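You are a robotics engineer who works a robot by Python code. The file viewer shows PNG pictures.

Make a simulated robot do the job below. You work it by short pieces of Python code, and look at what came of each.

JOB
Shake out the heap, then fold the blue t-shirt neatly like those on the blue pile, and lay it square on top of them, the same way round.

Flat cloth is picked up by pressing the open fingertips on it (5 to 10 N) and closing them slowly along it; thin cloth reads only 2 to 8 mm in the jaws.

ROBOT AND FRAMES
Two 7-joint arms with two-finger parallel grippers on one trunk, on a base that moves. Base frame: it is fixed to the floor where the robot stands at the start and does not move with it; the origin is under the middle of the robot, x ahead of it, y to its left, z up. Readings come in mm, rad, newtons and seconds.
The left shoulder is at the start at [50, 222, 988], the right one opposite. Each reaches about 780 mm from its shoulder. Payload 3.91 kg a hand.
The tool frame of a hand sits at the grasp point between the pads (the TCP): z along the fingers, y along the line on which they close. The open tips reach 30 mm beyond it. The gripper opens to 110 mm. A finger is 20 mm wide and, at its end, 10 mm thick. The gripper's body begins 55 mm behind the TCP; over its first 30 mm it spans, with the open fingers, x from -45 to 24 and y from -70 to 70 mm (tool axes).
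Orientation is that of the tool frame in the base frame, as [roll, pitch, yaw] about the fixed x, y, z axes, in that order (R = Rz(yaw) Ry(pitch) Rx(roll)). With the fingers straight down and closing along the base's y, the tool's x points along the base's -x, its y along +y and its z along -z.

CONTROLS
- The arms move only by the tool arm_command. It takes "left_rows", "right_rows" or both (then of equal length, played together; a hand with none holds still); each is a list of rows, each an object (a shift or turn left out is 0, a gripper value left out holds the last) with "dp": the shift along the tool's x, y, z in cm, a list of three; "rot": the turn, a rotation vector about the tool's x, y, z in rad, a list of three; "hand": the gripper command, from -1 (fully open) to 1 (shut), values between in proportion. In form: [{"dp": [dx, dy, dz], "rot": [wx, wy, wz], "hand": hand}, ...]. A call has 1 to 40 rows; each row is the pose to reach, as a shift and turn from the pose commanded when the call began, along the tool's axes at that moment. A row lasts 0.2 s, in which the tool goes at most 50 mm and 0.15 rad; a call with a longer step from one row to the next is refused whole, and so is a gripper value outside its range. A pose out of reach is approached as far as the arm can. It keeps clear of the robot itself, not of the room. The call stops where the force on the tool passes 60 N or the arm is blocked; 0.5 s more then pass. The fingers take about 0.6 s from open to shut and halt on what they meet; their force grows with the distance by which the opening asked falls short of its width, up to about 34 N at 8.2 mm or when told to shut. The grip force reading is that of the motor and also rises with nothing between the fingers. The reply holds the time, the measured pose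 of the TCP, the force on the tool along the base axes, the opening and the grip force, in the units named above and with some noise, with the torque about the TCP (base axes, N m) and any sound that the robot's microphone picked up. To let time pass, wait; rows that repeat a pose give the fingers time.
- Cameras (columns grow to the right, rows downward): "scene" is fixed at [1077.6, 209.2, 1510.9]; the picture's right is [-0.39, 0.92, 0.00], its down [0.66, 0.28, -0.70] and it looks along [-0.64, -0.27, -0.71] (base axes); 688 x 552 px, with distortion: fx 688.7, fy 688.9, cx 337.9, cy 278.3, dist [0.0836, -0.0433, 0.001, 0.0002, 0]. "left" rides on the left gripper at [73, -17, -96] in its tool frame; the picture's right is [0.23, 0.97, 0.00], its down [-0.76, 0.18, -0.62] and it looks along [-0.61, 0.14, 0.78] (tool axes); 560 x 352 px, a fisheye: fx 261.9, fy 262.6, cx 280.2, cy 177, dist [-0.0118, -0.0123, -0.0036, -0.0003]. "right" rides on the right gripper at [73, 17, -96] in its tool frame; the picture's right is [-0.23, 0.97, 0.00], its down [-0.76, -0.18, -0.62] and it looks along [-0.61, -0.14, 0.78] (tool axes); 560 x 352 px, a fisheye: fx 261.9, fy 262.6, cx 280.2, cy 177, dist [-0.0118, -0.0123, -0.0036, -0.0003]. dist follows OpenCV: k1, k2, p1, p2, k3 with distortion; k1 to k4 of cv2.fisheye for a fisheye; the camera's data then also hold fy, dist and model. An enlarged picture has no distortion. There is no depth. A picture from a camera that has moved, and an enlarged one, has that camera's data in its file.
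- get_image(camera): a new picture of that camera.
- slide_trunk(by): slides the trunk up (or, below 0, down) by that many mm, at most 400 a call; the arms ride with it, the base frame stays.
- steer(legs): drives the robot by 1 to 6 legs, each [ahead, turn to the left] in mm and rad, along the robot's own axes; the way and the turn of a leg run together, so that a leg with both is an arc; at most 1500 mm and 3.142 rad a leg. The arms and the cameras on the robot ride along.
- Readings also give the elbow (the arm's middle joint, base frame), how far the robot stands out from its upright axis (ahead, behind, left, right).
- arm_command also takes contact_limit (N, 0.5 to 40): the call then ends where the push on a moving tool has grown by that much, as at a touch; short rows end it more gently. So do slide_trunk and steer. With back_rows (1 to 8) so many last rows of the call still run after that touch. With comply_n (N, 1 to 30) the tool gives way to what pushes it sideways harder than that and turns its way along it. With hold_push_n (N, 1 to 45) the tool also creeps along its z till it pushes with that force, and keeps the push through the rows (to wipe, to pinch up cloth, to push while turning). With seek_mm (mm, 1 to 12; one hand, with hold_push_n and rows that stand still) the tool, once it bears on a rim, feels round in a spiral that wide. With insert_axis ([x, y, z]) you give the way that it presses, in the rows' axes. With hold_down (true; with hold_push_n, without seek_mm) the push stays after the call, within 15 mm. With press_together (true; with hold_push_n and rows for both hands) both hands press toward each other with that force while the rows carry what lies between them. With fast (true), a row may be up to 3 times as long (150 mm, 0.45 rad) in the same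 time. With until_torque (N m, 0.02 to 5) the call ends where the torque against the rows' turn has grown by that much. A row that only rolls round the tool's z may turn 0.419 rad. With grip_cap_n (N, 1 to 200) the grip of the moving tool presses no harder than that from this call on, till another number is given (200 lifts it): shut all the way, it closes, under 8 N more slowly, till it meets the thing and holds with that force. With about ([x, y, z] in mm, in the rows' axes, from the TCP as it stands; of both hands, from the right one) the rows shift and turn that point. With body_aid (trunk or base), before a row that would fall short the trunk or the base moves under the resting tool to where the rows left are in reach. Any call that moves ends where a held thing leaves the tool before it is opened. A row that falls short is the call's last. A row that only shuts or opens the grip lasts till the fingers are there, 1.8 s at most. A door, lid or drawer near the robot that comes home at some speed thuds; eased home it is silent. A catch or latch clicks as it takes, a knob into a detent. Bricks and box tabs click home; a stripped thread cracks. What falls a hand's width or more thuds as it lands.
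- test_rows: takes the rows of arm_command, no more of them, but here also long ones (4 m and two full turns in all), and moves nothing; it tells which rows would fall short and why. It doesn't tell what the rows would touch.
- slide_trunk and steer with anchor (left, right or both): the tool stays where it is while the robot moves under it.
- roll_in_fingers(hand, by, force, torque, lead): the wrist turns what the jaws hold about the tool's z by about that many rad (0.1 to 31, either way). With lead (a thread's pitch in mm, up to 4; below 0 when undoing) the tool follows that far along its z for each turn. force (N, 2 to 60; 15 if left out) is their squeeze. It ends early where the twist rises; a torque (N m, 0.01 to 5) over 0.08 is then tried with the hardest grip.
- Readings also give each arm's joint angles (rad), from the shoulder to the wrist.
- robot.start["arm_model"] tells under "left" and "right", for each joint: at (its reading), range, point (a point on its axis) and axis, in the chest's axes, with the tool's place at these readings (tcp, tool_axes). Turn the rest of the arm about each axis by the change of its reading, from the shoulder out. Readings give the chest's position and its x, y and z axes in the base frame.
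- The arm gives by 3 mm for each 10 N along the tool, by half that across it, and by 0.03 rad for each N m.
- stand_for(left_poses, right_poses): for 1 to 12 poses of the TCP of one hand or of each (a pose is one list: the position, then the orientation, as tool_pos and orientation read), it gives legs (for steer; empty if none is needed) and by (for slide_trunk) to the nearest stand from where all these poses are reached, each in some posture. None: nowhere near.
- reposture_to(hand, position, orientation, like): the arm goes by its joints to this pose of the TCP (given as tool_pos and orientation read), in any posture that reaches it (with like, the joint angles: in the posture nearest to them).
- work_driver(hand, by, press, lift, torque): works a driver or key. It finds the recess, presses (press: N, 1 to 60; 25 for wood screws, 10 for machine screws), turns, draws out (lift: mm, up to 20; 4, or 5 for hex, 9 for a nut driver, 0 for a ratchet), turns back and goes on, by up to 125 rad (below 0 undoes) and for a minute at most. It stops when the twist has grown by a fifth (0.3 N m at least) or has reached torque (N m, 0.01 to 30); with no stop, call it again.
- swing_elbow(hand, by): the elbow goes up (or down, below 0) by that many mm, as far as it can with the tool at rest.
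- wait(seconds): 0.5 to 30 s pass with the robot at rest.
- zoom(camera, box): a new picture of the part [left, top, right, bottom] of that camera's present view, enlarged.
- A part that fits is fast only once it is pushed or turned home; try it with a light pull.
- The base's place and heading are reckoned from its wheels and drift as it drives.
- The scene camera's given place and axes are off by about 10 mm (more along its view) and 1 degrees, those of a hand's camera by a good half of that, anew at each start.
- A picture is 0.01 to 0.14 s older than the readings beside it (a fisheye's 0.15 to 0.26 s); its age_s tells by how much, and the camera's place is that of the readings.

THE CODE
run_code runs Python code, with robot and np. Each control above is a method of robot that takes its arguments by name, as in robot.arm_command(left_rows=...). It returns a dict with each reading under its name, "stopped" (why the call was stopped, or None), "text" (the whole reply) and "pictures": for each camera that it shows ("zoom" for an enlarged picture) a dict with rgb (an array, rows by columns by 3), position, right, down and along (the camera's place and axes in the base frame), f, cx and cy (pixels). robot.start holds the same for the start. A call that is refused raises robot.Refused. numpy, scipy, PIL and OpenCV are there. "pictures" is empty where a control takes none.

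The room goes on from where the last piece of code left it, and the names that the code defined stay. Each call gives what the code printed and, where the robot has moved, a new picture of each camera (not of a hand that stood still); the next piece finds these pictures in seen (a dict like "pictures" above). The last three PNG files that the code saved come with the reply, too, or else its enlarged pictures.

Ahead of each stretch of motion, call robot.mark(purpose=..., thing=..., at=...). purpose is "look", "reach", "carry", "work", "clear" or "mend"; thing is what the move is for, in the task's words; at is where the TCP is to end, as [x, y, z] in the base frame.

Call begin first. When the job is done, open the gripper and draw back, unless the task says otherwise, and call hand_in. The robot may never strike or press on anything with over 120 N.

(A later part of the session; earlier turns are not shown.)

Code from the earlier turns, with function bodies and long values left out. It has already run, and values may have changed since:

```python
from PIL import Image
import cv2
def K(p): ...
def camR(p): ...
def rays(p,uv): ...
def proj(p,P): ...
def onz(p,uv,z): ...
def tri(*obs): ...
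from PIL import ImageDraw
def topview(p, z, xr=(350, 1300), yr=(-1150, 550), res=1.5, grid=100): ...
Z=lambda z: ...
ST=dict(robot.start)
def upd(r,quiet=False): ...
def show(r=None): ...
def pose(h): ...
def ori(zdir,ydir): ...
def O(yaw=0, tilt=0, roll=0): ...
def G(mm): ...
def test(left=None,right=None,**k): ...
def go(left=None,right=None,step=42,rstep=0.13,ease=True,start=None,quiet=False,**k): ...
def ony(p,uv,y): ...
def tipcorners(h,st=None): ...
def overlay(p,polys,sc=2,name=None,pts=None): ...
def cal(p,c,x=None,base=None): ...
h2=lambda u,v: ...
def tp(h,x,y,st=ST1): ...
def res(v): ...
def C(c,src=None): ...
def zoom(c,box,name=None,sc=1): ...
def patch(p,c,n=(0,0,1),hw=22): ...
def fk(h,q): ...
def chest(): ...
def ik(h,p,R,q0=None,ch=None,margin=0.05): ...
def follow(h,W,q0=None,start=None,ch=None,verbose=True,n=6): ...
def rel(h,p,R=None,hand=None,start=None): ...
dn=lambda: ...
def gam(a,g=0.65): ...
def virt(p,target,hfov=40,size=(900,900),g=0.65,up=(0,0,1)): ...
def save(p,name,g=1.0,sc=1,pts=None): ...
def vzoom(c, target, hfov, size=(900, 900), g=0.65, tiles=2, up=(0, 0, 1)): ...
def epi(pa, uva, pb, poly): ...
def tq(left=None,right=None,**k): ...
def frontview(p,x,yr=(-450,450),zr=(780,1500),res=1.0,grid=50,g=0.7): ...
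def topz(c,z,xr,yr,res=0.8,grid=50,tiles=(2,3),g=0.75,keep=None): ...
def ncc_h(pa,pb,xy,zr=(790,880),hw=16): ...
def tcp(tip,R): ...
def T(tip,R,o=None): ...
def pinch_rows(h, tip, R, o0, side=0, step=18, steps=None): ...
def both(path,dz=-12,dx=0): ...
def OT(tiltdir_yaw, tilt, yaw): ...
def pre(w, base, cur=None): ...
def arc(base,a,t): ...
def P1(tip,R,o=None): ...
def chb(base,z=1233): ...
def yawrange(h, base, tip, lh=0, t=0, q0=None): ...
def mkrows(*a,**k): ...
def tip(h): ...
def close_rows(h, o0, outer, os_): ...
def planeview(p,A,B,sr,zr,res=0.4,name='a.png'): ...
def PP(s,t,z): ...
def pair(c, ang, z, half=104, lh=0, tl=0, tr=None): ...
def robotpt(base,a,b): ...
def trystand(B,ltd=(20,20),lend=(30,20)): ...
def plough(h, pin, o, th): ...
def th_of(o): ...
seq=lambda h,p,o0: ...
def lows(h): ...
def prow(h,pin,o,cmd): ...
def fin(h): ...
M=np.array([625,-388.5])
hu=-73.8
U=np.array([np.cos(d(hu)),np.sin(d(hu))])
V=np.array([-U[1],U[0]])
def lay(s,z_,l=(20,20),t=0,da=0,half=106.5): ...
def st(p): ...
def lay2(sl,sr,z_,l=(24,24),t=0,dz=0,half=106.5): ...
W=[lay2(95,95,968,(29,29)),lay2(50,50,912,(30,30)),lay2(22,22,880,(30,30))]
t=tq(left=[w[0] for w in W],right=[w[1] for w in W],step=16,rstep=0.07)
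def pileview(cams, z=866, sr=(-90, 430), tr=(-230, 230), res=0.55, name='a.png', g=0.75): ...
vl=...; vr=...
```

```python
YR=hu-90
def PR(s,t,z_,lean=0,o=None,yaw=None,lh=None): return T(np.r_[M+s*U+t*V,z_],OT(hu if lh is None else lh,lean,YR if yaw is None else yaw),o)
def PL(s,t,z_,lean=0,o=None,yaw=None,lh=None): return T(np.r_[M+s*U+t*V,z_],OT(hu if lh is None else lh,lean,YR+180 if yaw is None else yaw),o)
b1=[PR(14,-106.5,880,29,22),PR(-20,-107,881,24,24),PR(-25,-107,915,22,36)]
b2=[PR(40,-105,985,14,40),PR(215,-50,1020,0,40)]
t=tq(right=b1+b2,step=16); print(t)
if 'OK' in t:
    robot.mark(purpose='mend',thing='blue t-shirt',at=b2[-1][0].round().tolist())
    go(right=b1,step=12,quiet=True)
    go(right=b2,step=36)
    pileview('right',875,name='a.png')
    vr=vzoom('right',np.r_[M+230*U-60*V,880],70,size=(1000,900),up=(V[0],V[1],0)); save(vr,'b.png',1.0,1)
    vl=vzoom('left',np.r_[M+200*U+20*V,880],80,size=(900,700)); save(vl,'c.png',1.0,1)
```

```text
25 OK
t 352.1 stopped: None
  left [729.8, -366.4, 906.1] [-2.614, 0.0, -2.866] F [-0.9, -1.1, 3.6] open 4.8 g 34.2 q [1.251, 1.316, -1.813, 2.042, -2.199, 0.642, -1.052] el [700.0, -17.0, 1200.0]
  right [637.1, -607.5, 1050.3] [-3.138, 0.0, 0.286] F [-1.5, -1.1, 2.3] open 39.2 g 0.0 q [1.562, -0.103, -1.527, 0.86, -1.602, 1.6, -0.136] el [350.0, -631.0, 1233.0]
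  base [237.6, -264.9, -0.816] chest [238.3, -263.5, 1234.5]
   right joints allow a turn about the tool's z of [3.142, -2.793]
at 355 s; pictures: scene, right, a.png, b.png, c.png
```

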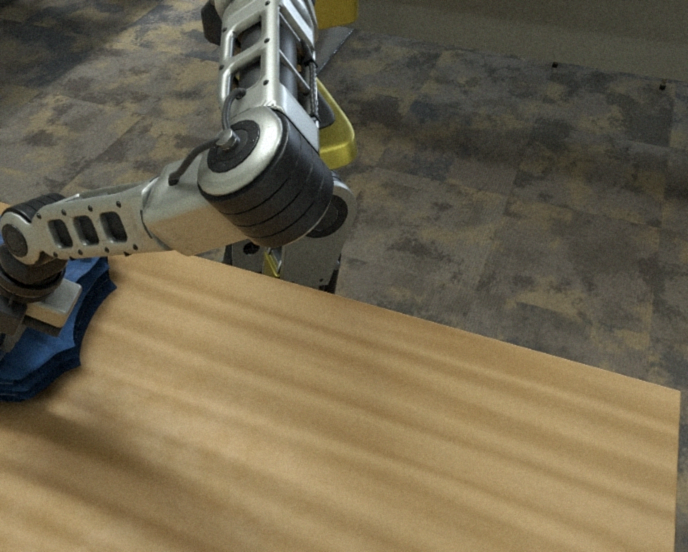

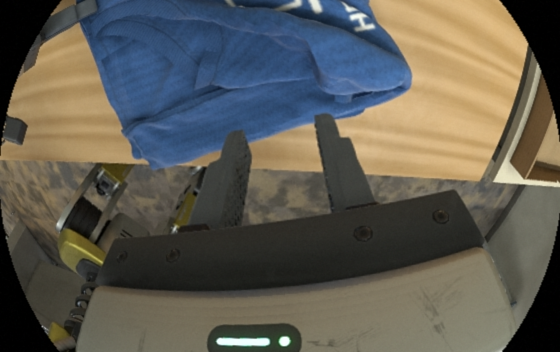

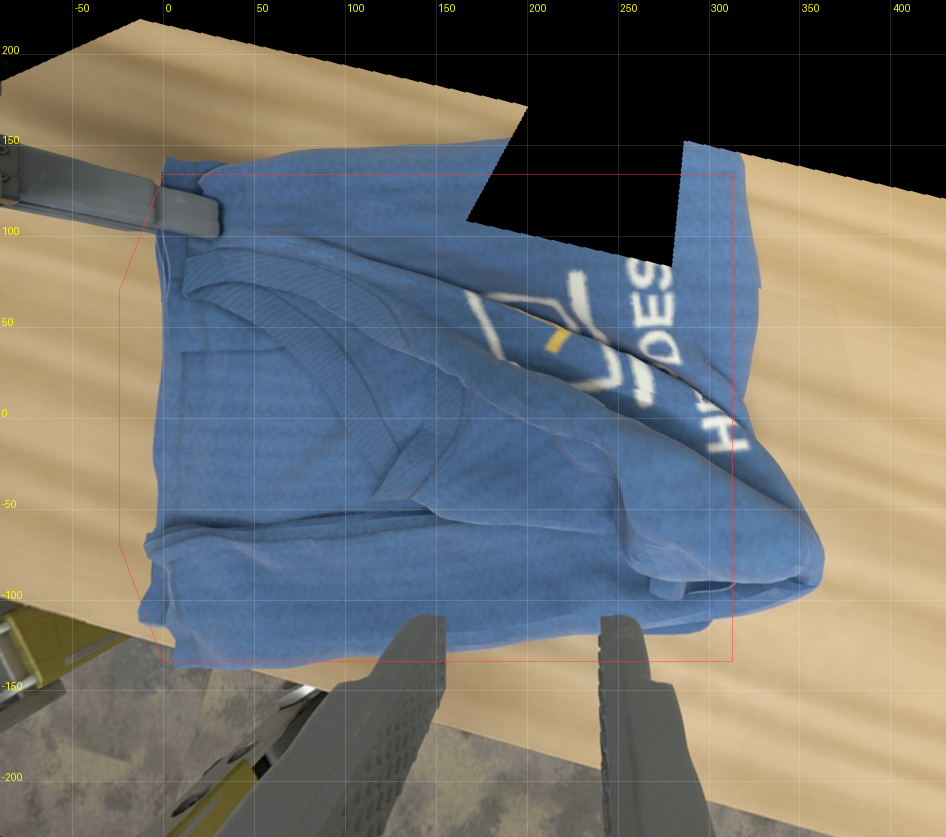

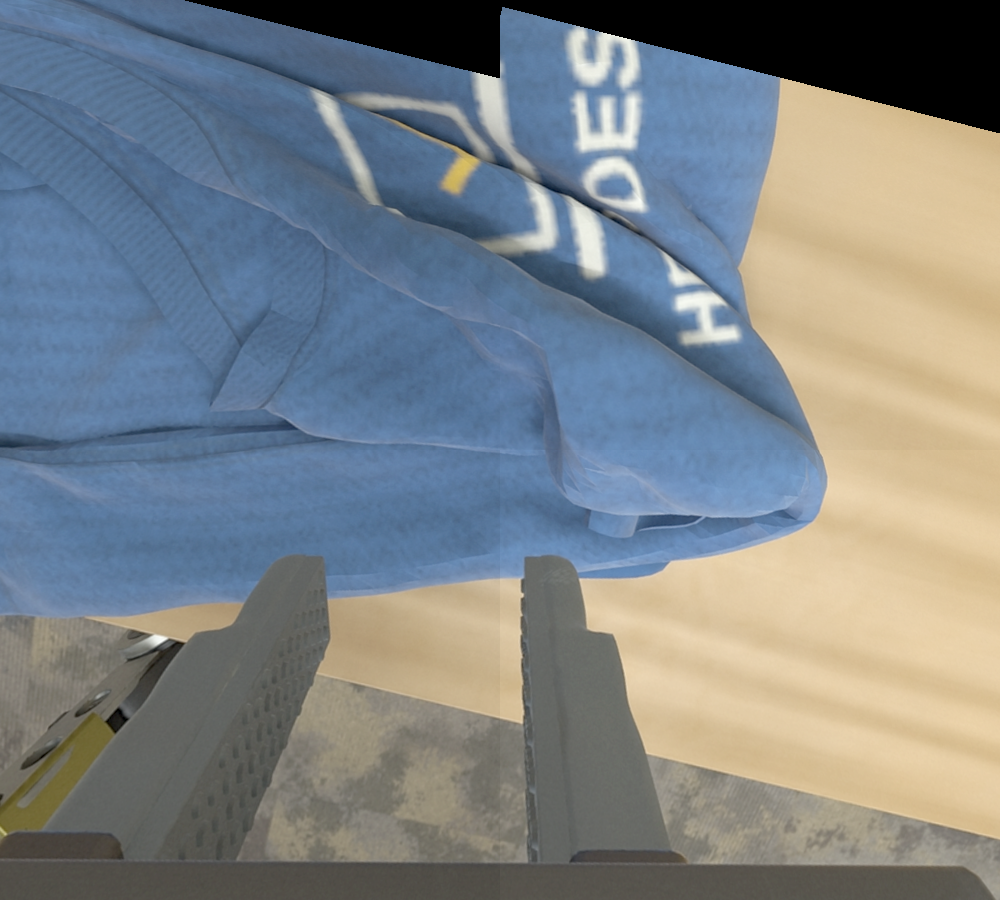

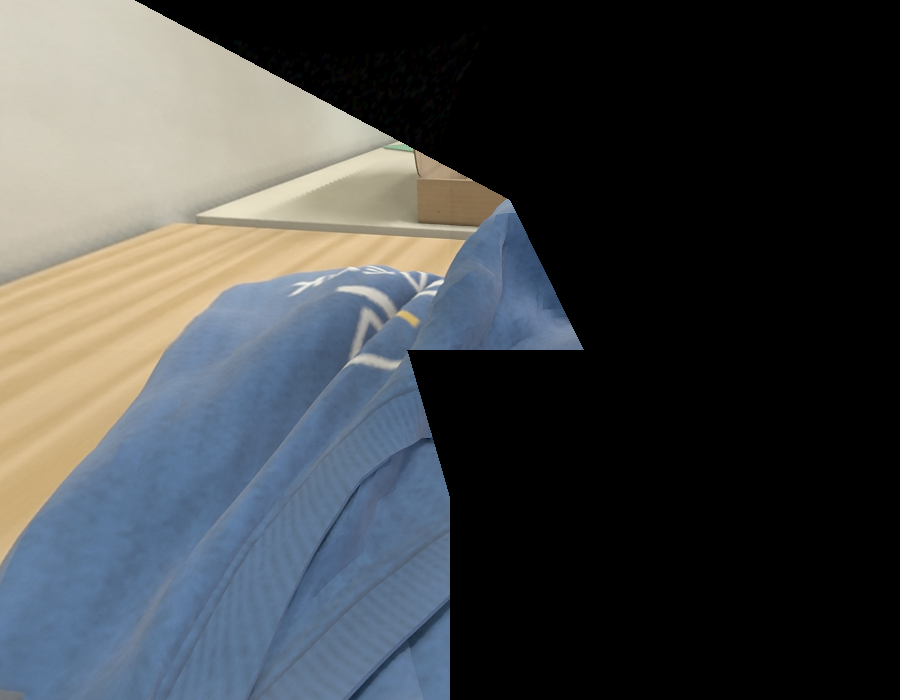

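```python
def grab(c,sr,tr,z):
    full=cal(robot.get_image(camera=c)['pictures'][c],c); H,W=full['rgb'].shape[:2]
    uu=proj(full,np.array([PP(s,t,zz) for s in sr for t in tr for zz in (z-15,z+20)]))
    return zoom(c,[max(0,uu[:,0].min()),max(0,uu[:,1].min()),min(W,uu[:,0].max()),min(H,uu[:,1].max())])
def ortho(p,z,sr,tr,res=0.3):
    Tt,S=np.meshgrid(np.arange(tr[1],tr[0],-res),np.arange(sr[0],sr[1],res),indexing='ij')
    P=np.c_[M[0]+S.ravel()*U[0]+Tt.ravel()*V[0],M[1]+S.ravel()*U[1]+Tt.ravel()*V[1],np.full(S.size,float(z))]
    u=proj(p,P).astype(np.float32)
    return cv2.remap(p['rgb'],u[:,0].reshape(S.shape),u[:,1].reshape(S.shape),cv2.INTER_CUBIC)
SR,TR=(95,215),(-100,0)
pA=grab('right',SR,TR,875); save(pA,'a.png',0.7,1)
YG=YR+90
b=[PR(185,-48,985,0,40,yaw=YR+50),PR(162,-45,950,0,40,yaw=YG)]
t=tq(right=b,rstep=0.145); print(t)
if 'OK' in t:
    robot.mark(purpose='mend',thing='blue t-shirt',at=PR(160,-58,878)[0].round().tolist())
    go(right=b,rstep=0.145)
    pB=grab('right',SR,TR,875); save(pB,'b.png',0.7,1)
    Image.fromarray(gam(np.hstack([ortho(pA,875,SR,TR,0.25),ortho(pB,875,SR,TR,0.25)]),0.7)).save('c.png')
```

```text
12 OK
t 361.5 stopped: None
  left [729.8, -366.3, 906.1] [-2.614, 0.0, -2.866] F [-0.9, -1.1, 3.6] open 4.8 g 33.7 q [1.251, 1.316, -1.813, 2.042, -2.199, 0.642, -1.052] el [700.0, -17.0, 1200.0]
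  right [627.4, -557.6, 979.5] [-3.138, 0.007, 1.852] F [-0.1, 0.7, 0.7] open 39.2 g 0.1 q [1.456, -0.112, -1.628, 1.018, -1.651, 1.477, -1.529] el [350.0, -628.0, 1199.0]
  base [237.6, -264.9, -0.816] chest [238.3, -263.5, 1234.5]
   right joints allow a turn about the tool's z of [4.538, -1.396]
at 362 s; pictures: scene, right, a.png, b.png, c.png
```

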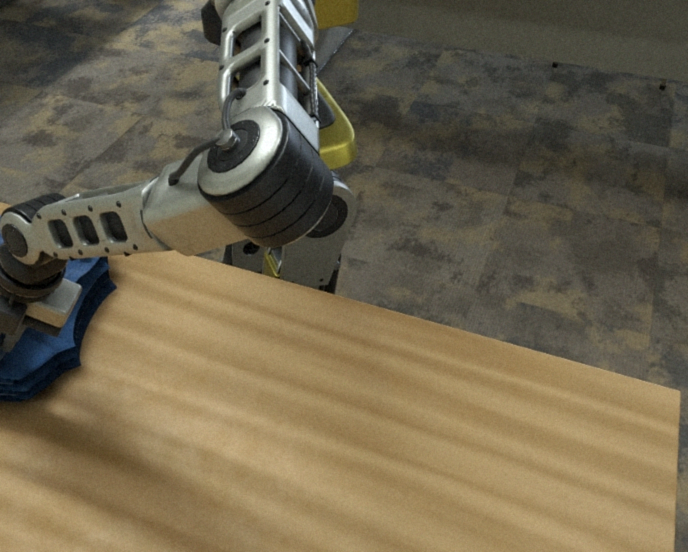

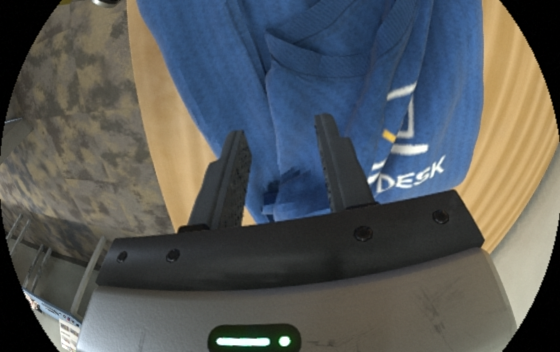

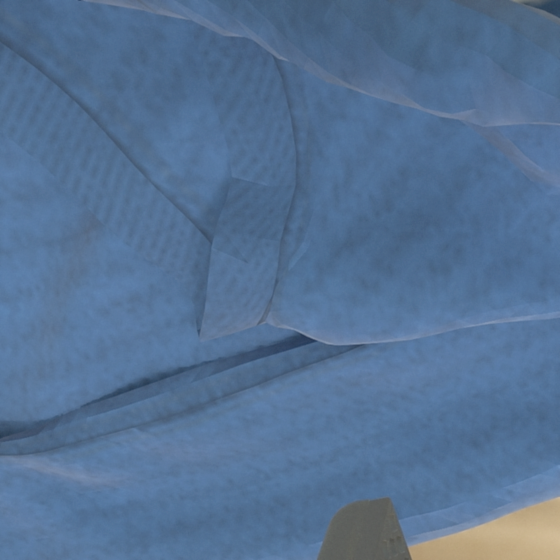

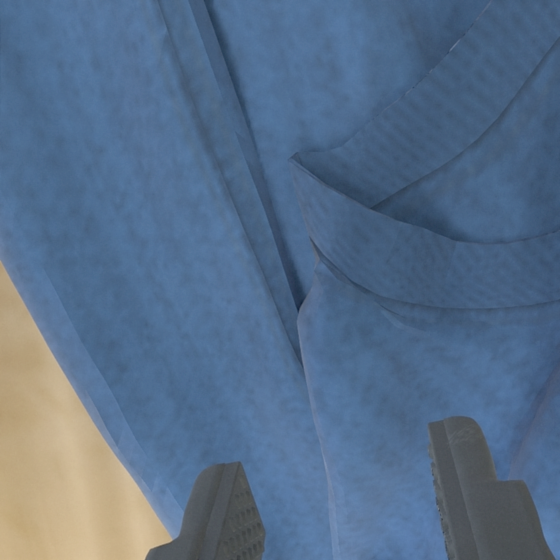

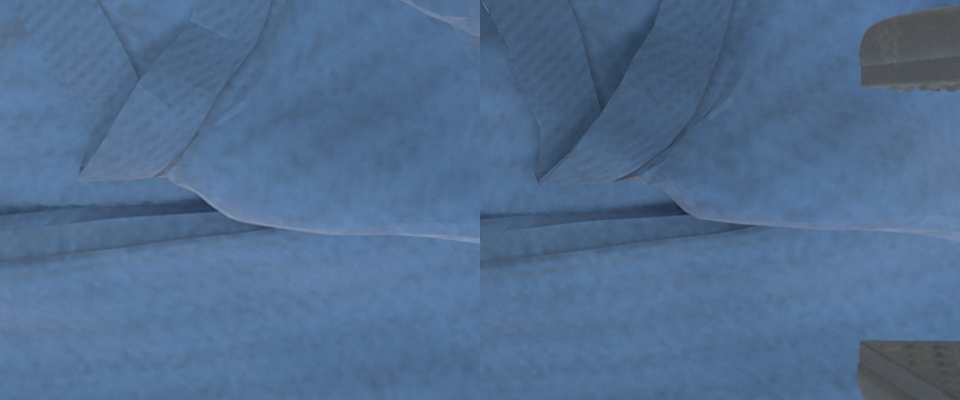

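```python
from scipy import ndimage as ndi
def sweep(p1,p2,sr,tr,zs,res=0.4,win=6):
    sc=[]
    for z_ in zs:
        ims=[]
        for p in (p1,p2):
            g_=ortho(p,z_,sr,tr,res).astype(np.float32).sum(2); g_=ndi.gaussian_filter(g_,0.5/res)-ndi.gaussian_filter(g_,3/res); ims.append(np.clip(g_,-6,6))
        f=lambda x:ndi.gaussian_filter(x,win/res)
        sc.append(f(ims[0]*ims[1])/np.sqrt(f(ims[0]**2)*f(ims[1]**2)+1e-6))
    sc=np.array(sc); return np.array(zs)[sc.argmax(0)],sc.max(0)
Zm,Q=sweep(pA,pB,SR,TR,np.arange(850,905,1.0),win=4)
ss=range(110,191,10)
print('t\\s ',*['%8d'%s for s in ss])
for t_ in range(-10,-91,-6):
    i=int((TR[1]-t_)/0.4); print('%4d'%t_,*['%4d(%2d)'%(Zm[i,int((s-SR[0])/0.4)],Q[i,int((s-SR[0])/0.4)]*100) for s in ss])
print('neck',st(tri((pA,(199,339)),(pB,(292,157)))[0]),'band/seam',st(tri((pA,(266,320)),(pB,(318,257)))[0]))
```

```text
t\s       110      120      130      140      150      160      170      180      190
 -10  869(56)  868(48)  867(58)  861(28)  869(43)  869(57)  870(82)  869(85)  869(52)
 -16  867(51)  866(42)  875(53)  876(38)  874(40)  873(64)  871(76)  871(80)  870(42)
 -22  865(45)  875(53)  876(74)  877(72)  877(60)  875(66)  873(76)  872(66)  871(40)
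 -28  863(33)  875(71)  876(79)  878(81)  878(72)  877(60)  875(73)  876(64)  873(59)
 -34  860(43)  873(72)  875(67)  877(62)  881(54)  882(74)  883(74)  884(76)  883(65)
 -40  860(48)  872(67)  873(60)  874(48)  883(34)  884(75)  885(80)  886(80)  885(69)
 -46  864(68)  870(68)  871(71)  872(68)  872(50)  883(58)  885(69)  886(79)  886(72)
 -52  865(83)  868(88)  869(89)  871(89)  872(68)  877(64)  881(57)  886(71)  886(63)
 -58  867(88)  869(92)  869(94)  870(88)  872(83)  877(76)  880(65)  881(58)  878(61)
 -64  868(89)  869(90)  869(92)  869(88)  876(79)  875(64)  881(50)  904(62)  878(64)
 -70  869(87)  868(87)  867(84)  866(79)  866(68)  868(55)  871(62)  889(63)  881(57)
 -76  868(80)  867(84)  866(75)  865(73)  864(73)  865(66)  874(69)  864(72)  863(78)
 -82  866(62)  866(80)  865(84)  863(84)  863(84)  864(81)  864(83)  864(78)  863(79)
 -88  873(65)  863(80)  864(87)  863(88)  863(86)  864(81)  864(83)  864(71)  864(62)
neck [110.6 -46.1 866.6] band/seam [135.  -44.5 870.7]
at 362 s; pictures: none, as the robot has not moved
```

```python
Rg=OT(hu,0,YG); ty=Rg.apply([0,1,0]); side=-1 if ty[:2]@V>0 else 1   # the outer (near side) finger stays put
o0=42; tp=PP(158,-60+o0/2,872)
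robot.mark(purpose='mend',thing='blue t-shirt',at=tcp(PP(158,-58,872),Rg).round().tolist())
go(right=[T(tp+[0,0,18],Rg,o0)],step=25,quiet=True)
rows=pinch_rows('right',tp,Rg,o0,side=side,step=8,steps=[36,30,24,18,13])
rows+=[rows[-1]]
r=upd(robot.arm_command(right_rows=rows),True); print(ST['right_opening'],ST['right_grasp_force'],ST['right_wrist_force'],st(tip('right')))
go(right=[PR(152,-55,905,0,yaw=YG)],step=14,quiet=True); print(ST['right_opening'],ST['right_grasp_force'])
v=vzoom('right',tip('right')+[0,0,-12],70,size=(900,750),up=(U[0],U[1],0)); save(v,'a.png',1.0,1)
vl=vzoom('left',PP(140,-30,885),60,size=(900,700)); save(vl,'b.png',1.0,1)
```

```text
4.1 7.7 [0.1, 1.3, 1.6] [158.8 -58.2 872. ]
4.1 7.5
at 368 s; pictures: scene, right, a.png, b.png
```

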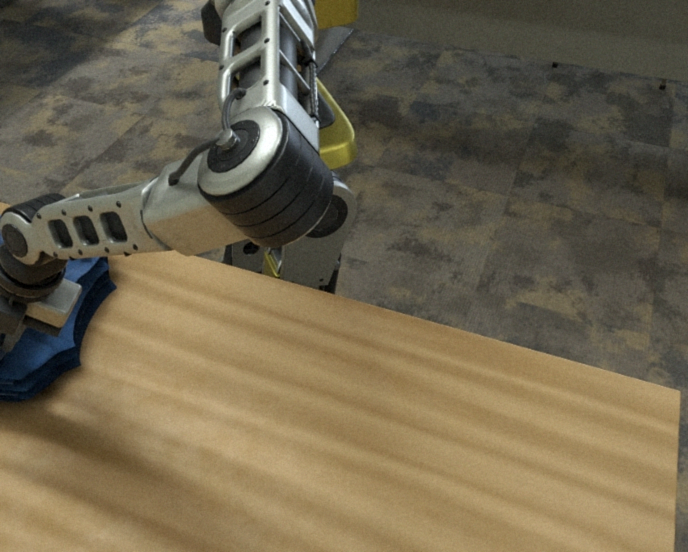

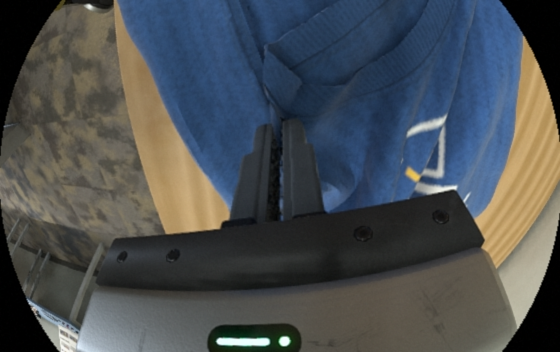

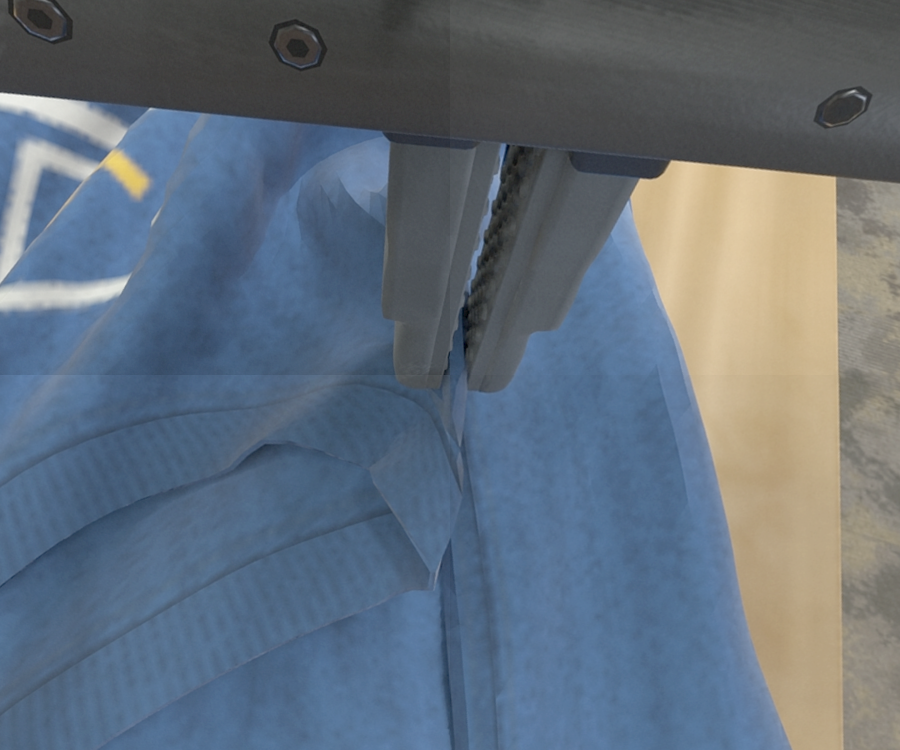

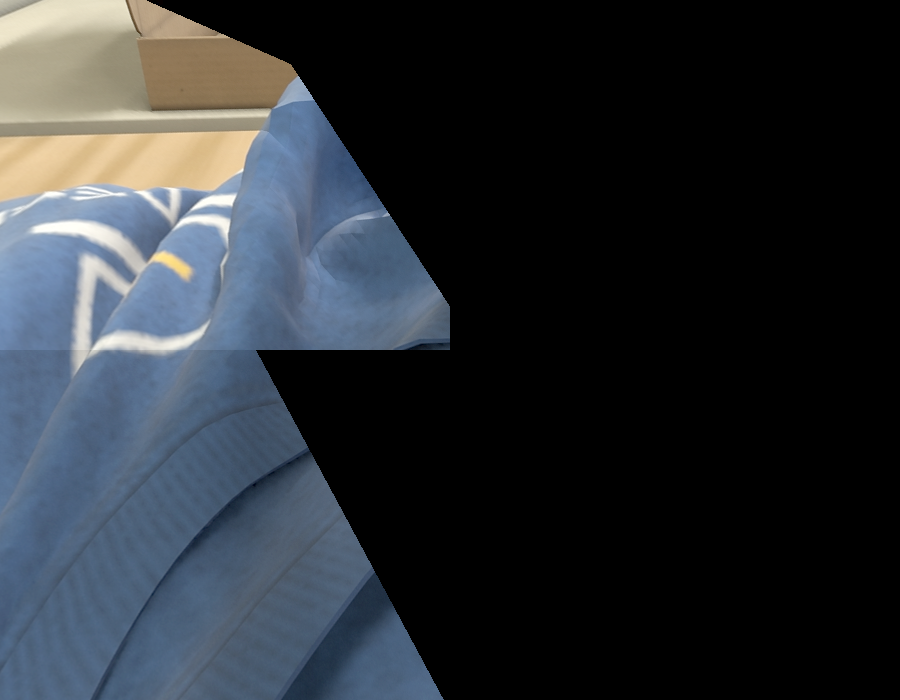

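```python
b=[PR(120,-50,950,0,yaw=YG-15),PR(72,-62,965,6,yaw=YG-42),PR(42,-92,940,14,yaw=YG-70),PR(26,-114,905,22,yaw=YR)]
t=tq(right=b+[PR(16,-118,884,26),PR(-25,-118,884,24)],step=14,rstep=0.1); print(t)
if 'OK' in t:
    robot.mark(purpose='mend',thing='blue t-shirt',at=PR(16,-118,884,26)[0].round().tolist())
    go(right=b,step=14,rstep=0.1)
    vr=vzoom('right',PP(110,-90,880),100,size=(1000,800),up=(V[0],V[1],0)); save(vr,'a.png',1.0,1)
    vl=vzoom('left',PP(130,70,880),100,size=(900,700),up=(V[0],V[1],0)); save(vl,'b.png',1.0,1)
    zs=zoom('scene',[0,170,200,420]); save(zs,'c.png',0.6,1)
```

```text
24 OK
t 372.4 stopped: None
  left [729.3, -366.4, 906.1] [-2.614, -0.002, -2.866] F [-2.9, -0.9, 3.6] open 4.4 g 34.1 q [1.25, 1.314, -1.813, 2.04, -2.197, 0.639, -1.054] el [700.0, -17.0, 1201.0]
  right [519.5, -435.3, 932.1] [2.754, 0.002, 0.29] F [1.5, -0.2, 1.7] open 4.1 g 7.2 q [1.342, -0.168, -1.826, 1.695, -2.089, 1.677, 0.822] el [354.0, -610.0, 1165.0]
  base [237.6, -264.9, -0.816] chest [238.3, -263.5, 1235.4]
   right joints allow a turn about the tool's z of [2.443, -3.84]
at 373 s; pictures: scene, right, a.png, b.png, c.png
```

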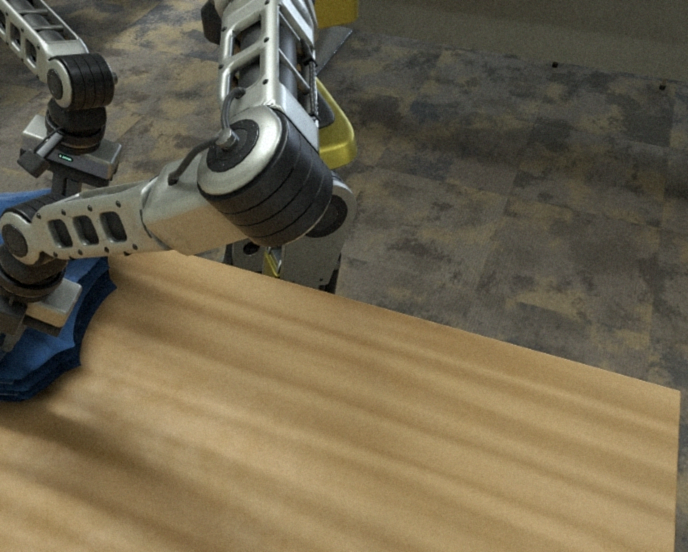

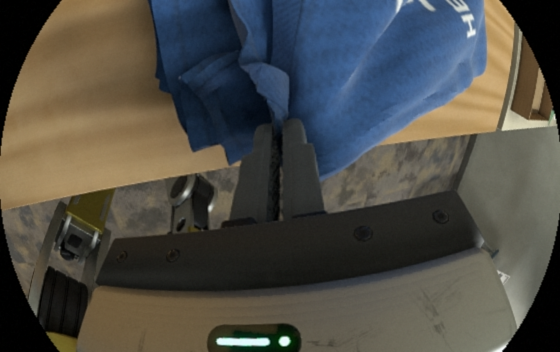

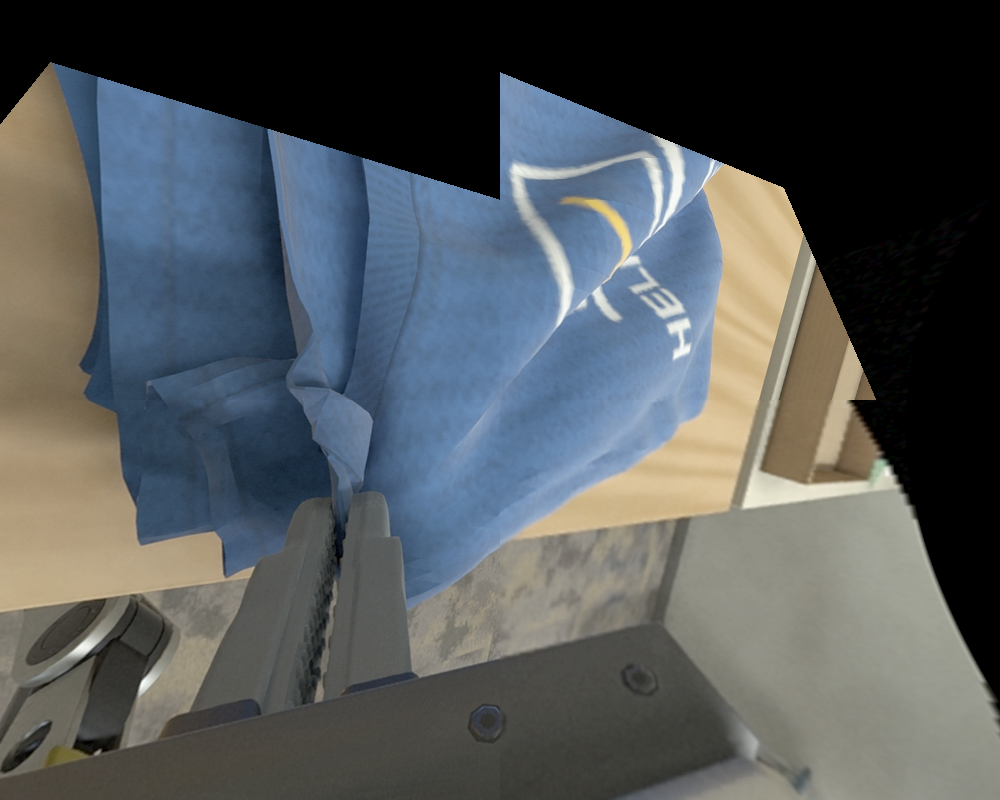

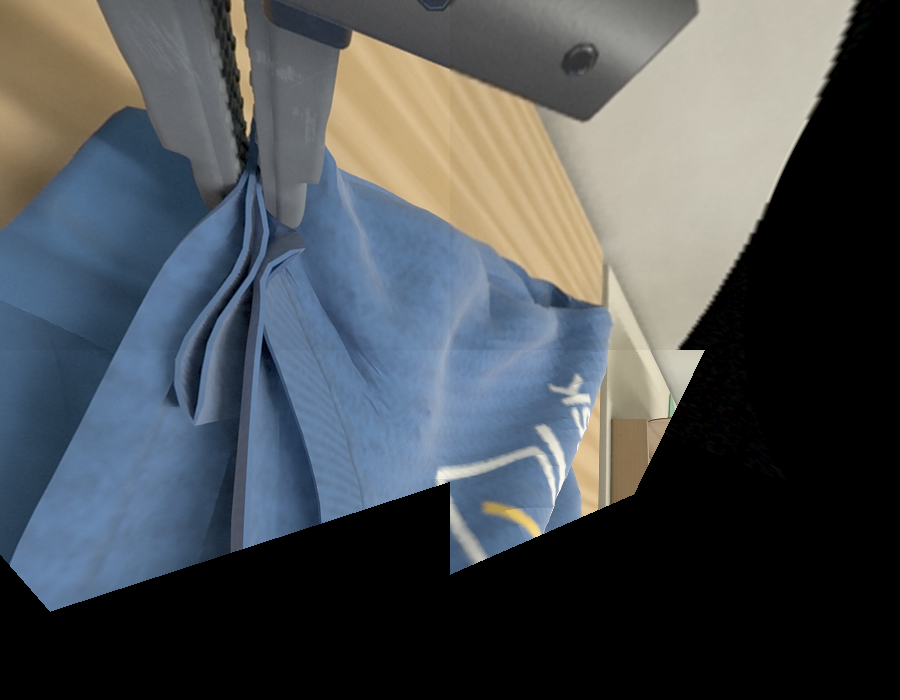

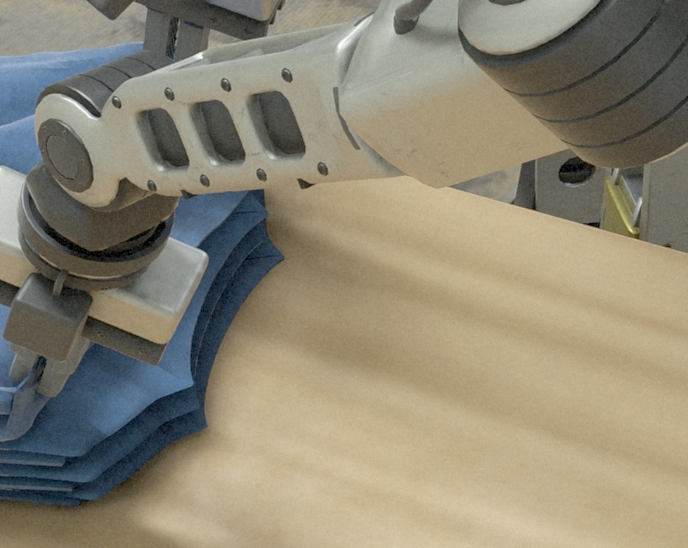

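```python
pileview('right',875,name='a.png',sr=(-70,400),tr=(-200,120))
pileview('left',875,name='b.png',sr=(-70,400),tr=(-80,220))
zs=zoom('scene',[0,170,130,410]); save(zs,'c.png',0.6,2)
print(st(C('left')['position']),st(C('right')['position']))
```

```text
[-29.8  36.9 998. ] [  -7.6  -39.5 1030.4]
at 373 s; pictures: a.png, b.png, c.png
```

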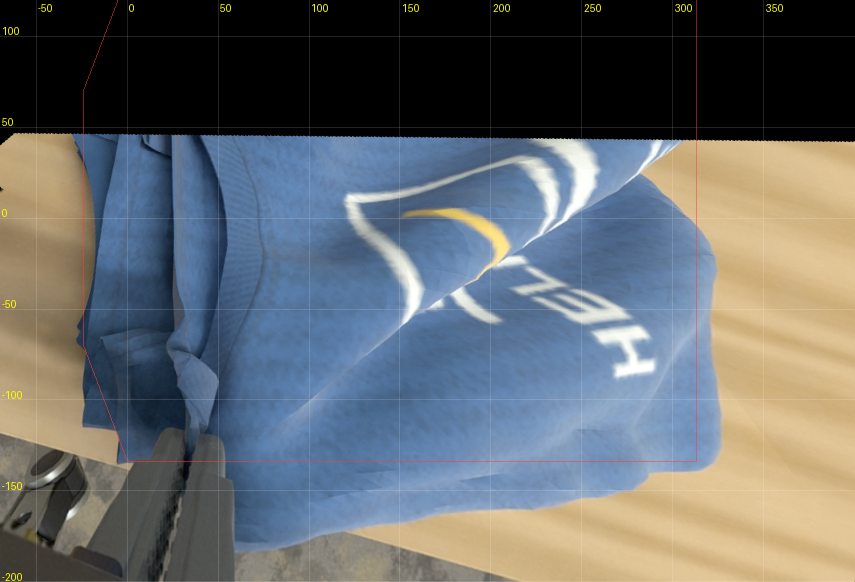

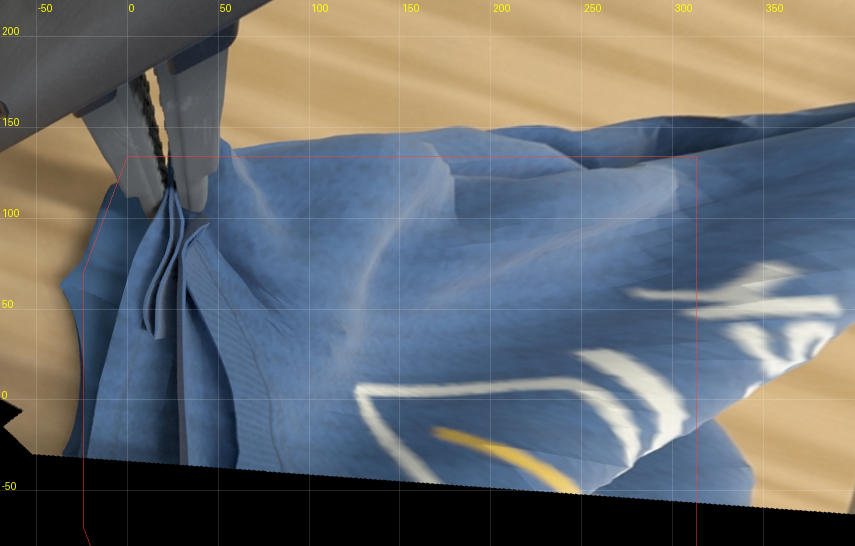

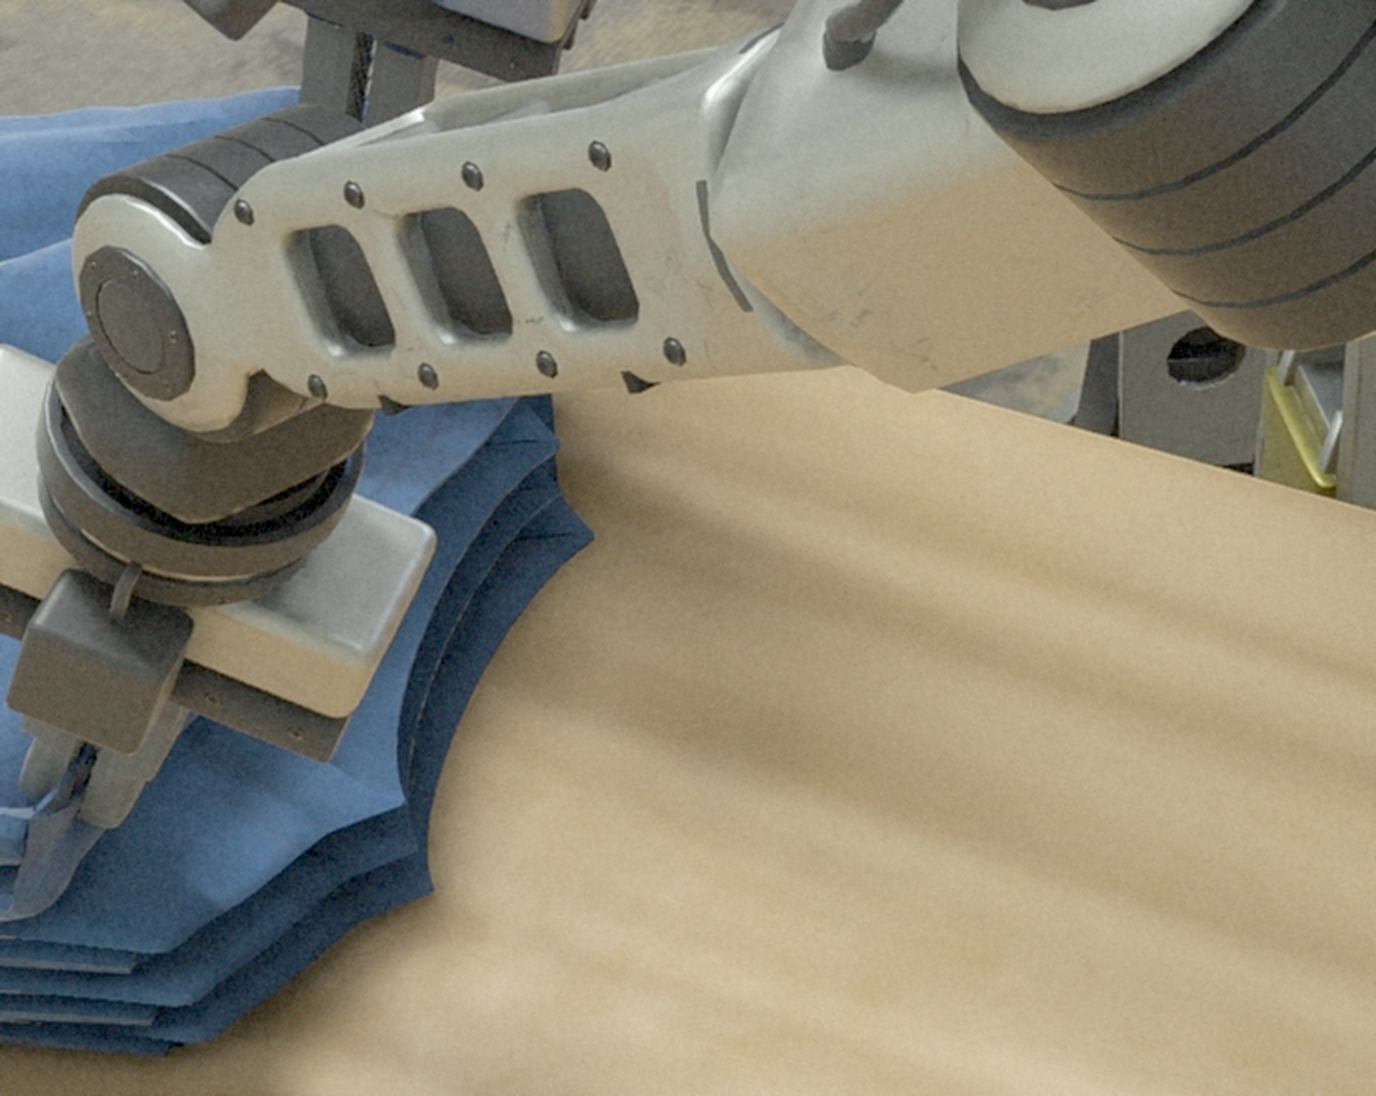

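```python
b=[PR(45,-85,950,16,yaw=YR+10),PR(68,-36,968,10,yaw=YR+20),PR(58,-42,938,12,yaw=YR+18),PR(40,-72,908,18,yaw=YR+10),PR(20,-108,888,25,yaw=YR)]
t=tq(right=b,step=14,rstep=0.1); print(t)
if 'OK' in t:
    go(right=b,step=15,rstep=0.1)
    pileview('right',875,name='a.png',sr=(-70,400),tr=(-200,120))
    pileview('left',875,name='b.png',sr=(-70,400),tr=(-80,220))
    zs=zoom('scene',[0,170,130,410]); save(zs,'c.png',0.6,1)
```

```text
19 OK
t 376.6 stopped: None
  left [729.4, -366.4, 906.1] [-2.614, -0.002, -2.866] F [-2.2, -0.6, 3.5] open 4.4 g 34.1 q [1.25, 1.314, -1.813, 2.04, -2.199, 0.639, -1.052] el [700.0, -17.0, 1201.0]
  right [523.6, -426.2, 914.9] [2.707, 0.0, 0.279] F [1.7, -2.0, 0.8] open 4.1 g 7.3 q [1.314, -0.23, -1.881, 1.634, -2.128, 1.672, 0.86] el [363.0, -592.0, 1157.0]
  base [237.7, -264.9, -0.816] chest [238.3, -263.6, 1235.4]
   right joints allow a turn about the tool's z of [2.443, -4.014]
at 377 s; pictures: scene, right, a.png, b.png, c.png
```

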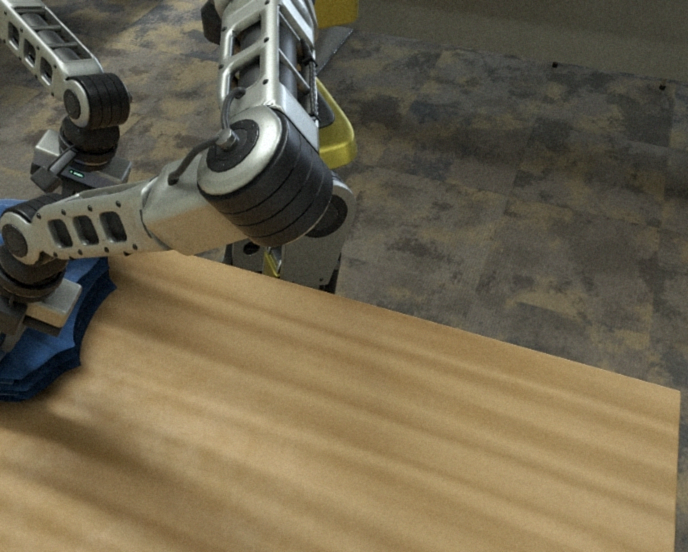

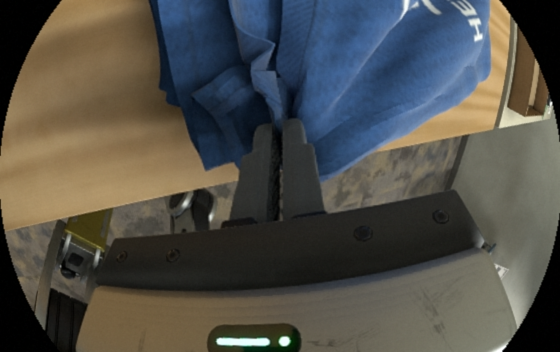

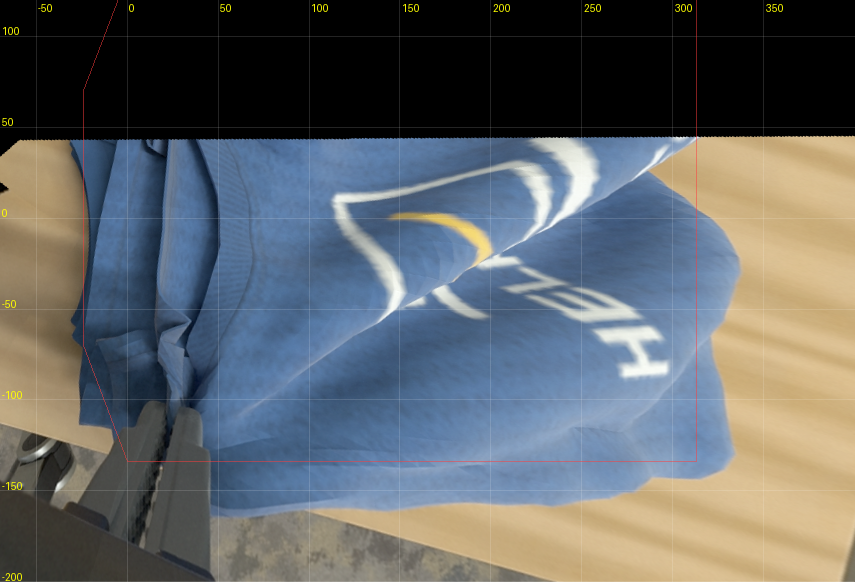

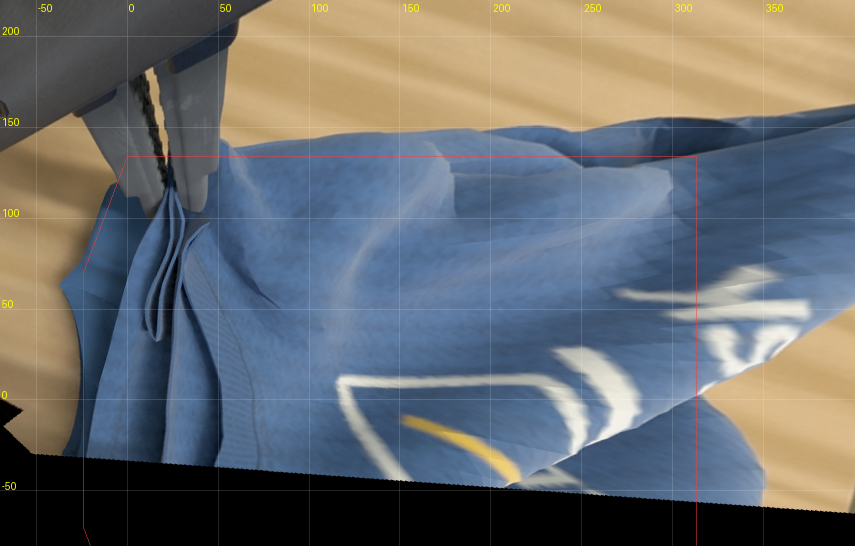

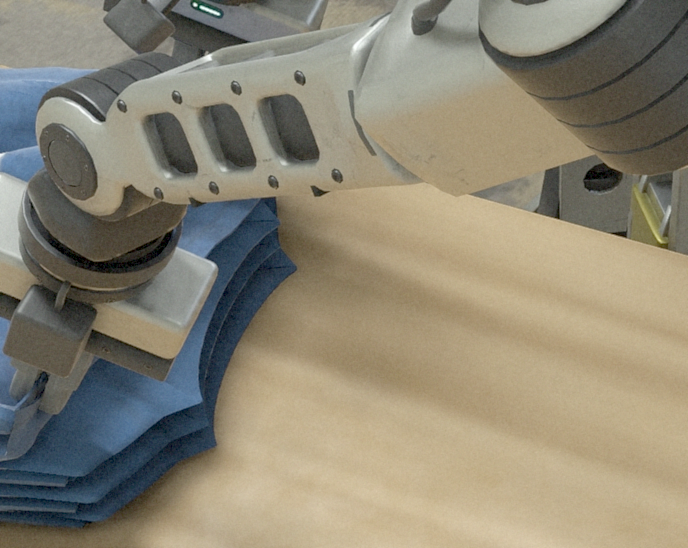

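```python
a1=[PL(13,106.5,881,29,22),PL(-20,107,882,24,24),PL(-25,107,918,22,36)]
b1=[PR(12,-109,887,25,20),PR(-18,-110,886,22,22),PR(-22,-110,920,20,36)]
a2=[PL(50,105,990,14,40),PL(250,75,1025,6,40)]
b2=[PR(10,-112,975,12,40),PR(60,-115,1020,0,40)]
t=tq(left=a1+a2,right=b1+b2,step=16); print(t)
if 'OK' in t:
    robot.mark(purpose='clear',thing='blue t-shirt',at=a1[-1][0].round().tolist())
    go(left=a1,right=b1,step=12,quiet=True)
    robot.mark(purpose='mend',thing='blue t-shirt',at=a2[-1][0].round().tolist())
    go(left=a2,right=b2,step=36)
    pileview('left',878,name='a.png',sr=(-70,400),tr=(-180,220))
    pileview('right',878,name='b.png',sr=(-70,400),tr=(-200,160))
    zs=zoom('scene',[0,170,130,410]); save(zs,'c.png',0.6,1)
```

```text
27 OK
t 381.4 stopped: None
  left [766.2, -605.1, 1053.4] [-3.042, -0.002, -2.854] F [-0.7, 1.0, 2.0] open 39.2 g 0.1 q [1.593, 0.309, -1.588, 0.869, -1.555, 1.478, -1.48] el [685.0, -309.0, 1240.0]
  right [531.2, -477.8, 1050.1] [3.142, 0.0, 0.283] F [-2.6, -1.4, 1.8] open 40.3 g 0.1 q [1.47, 0.063, -1.45, 1.679, -1.66, 1.695, 0.51] el [316.0, -667.0, 1206.0]
  base [237.6, -264.9, -0.816] chest [238.3, -263.4, 1234.0]
   left joints allow a turn about the tool's z of [1.396, -4.363]
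   right joints allow a turn about the tool's z of [2.443, -3.491]
at 381 s; pictures: scene, right, left, a.png, b.png, c.png
```

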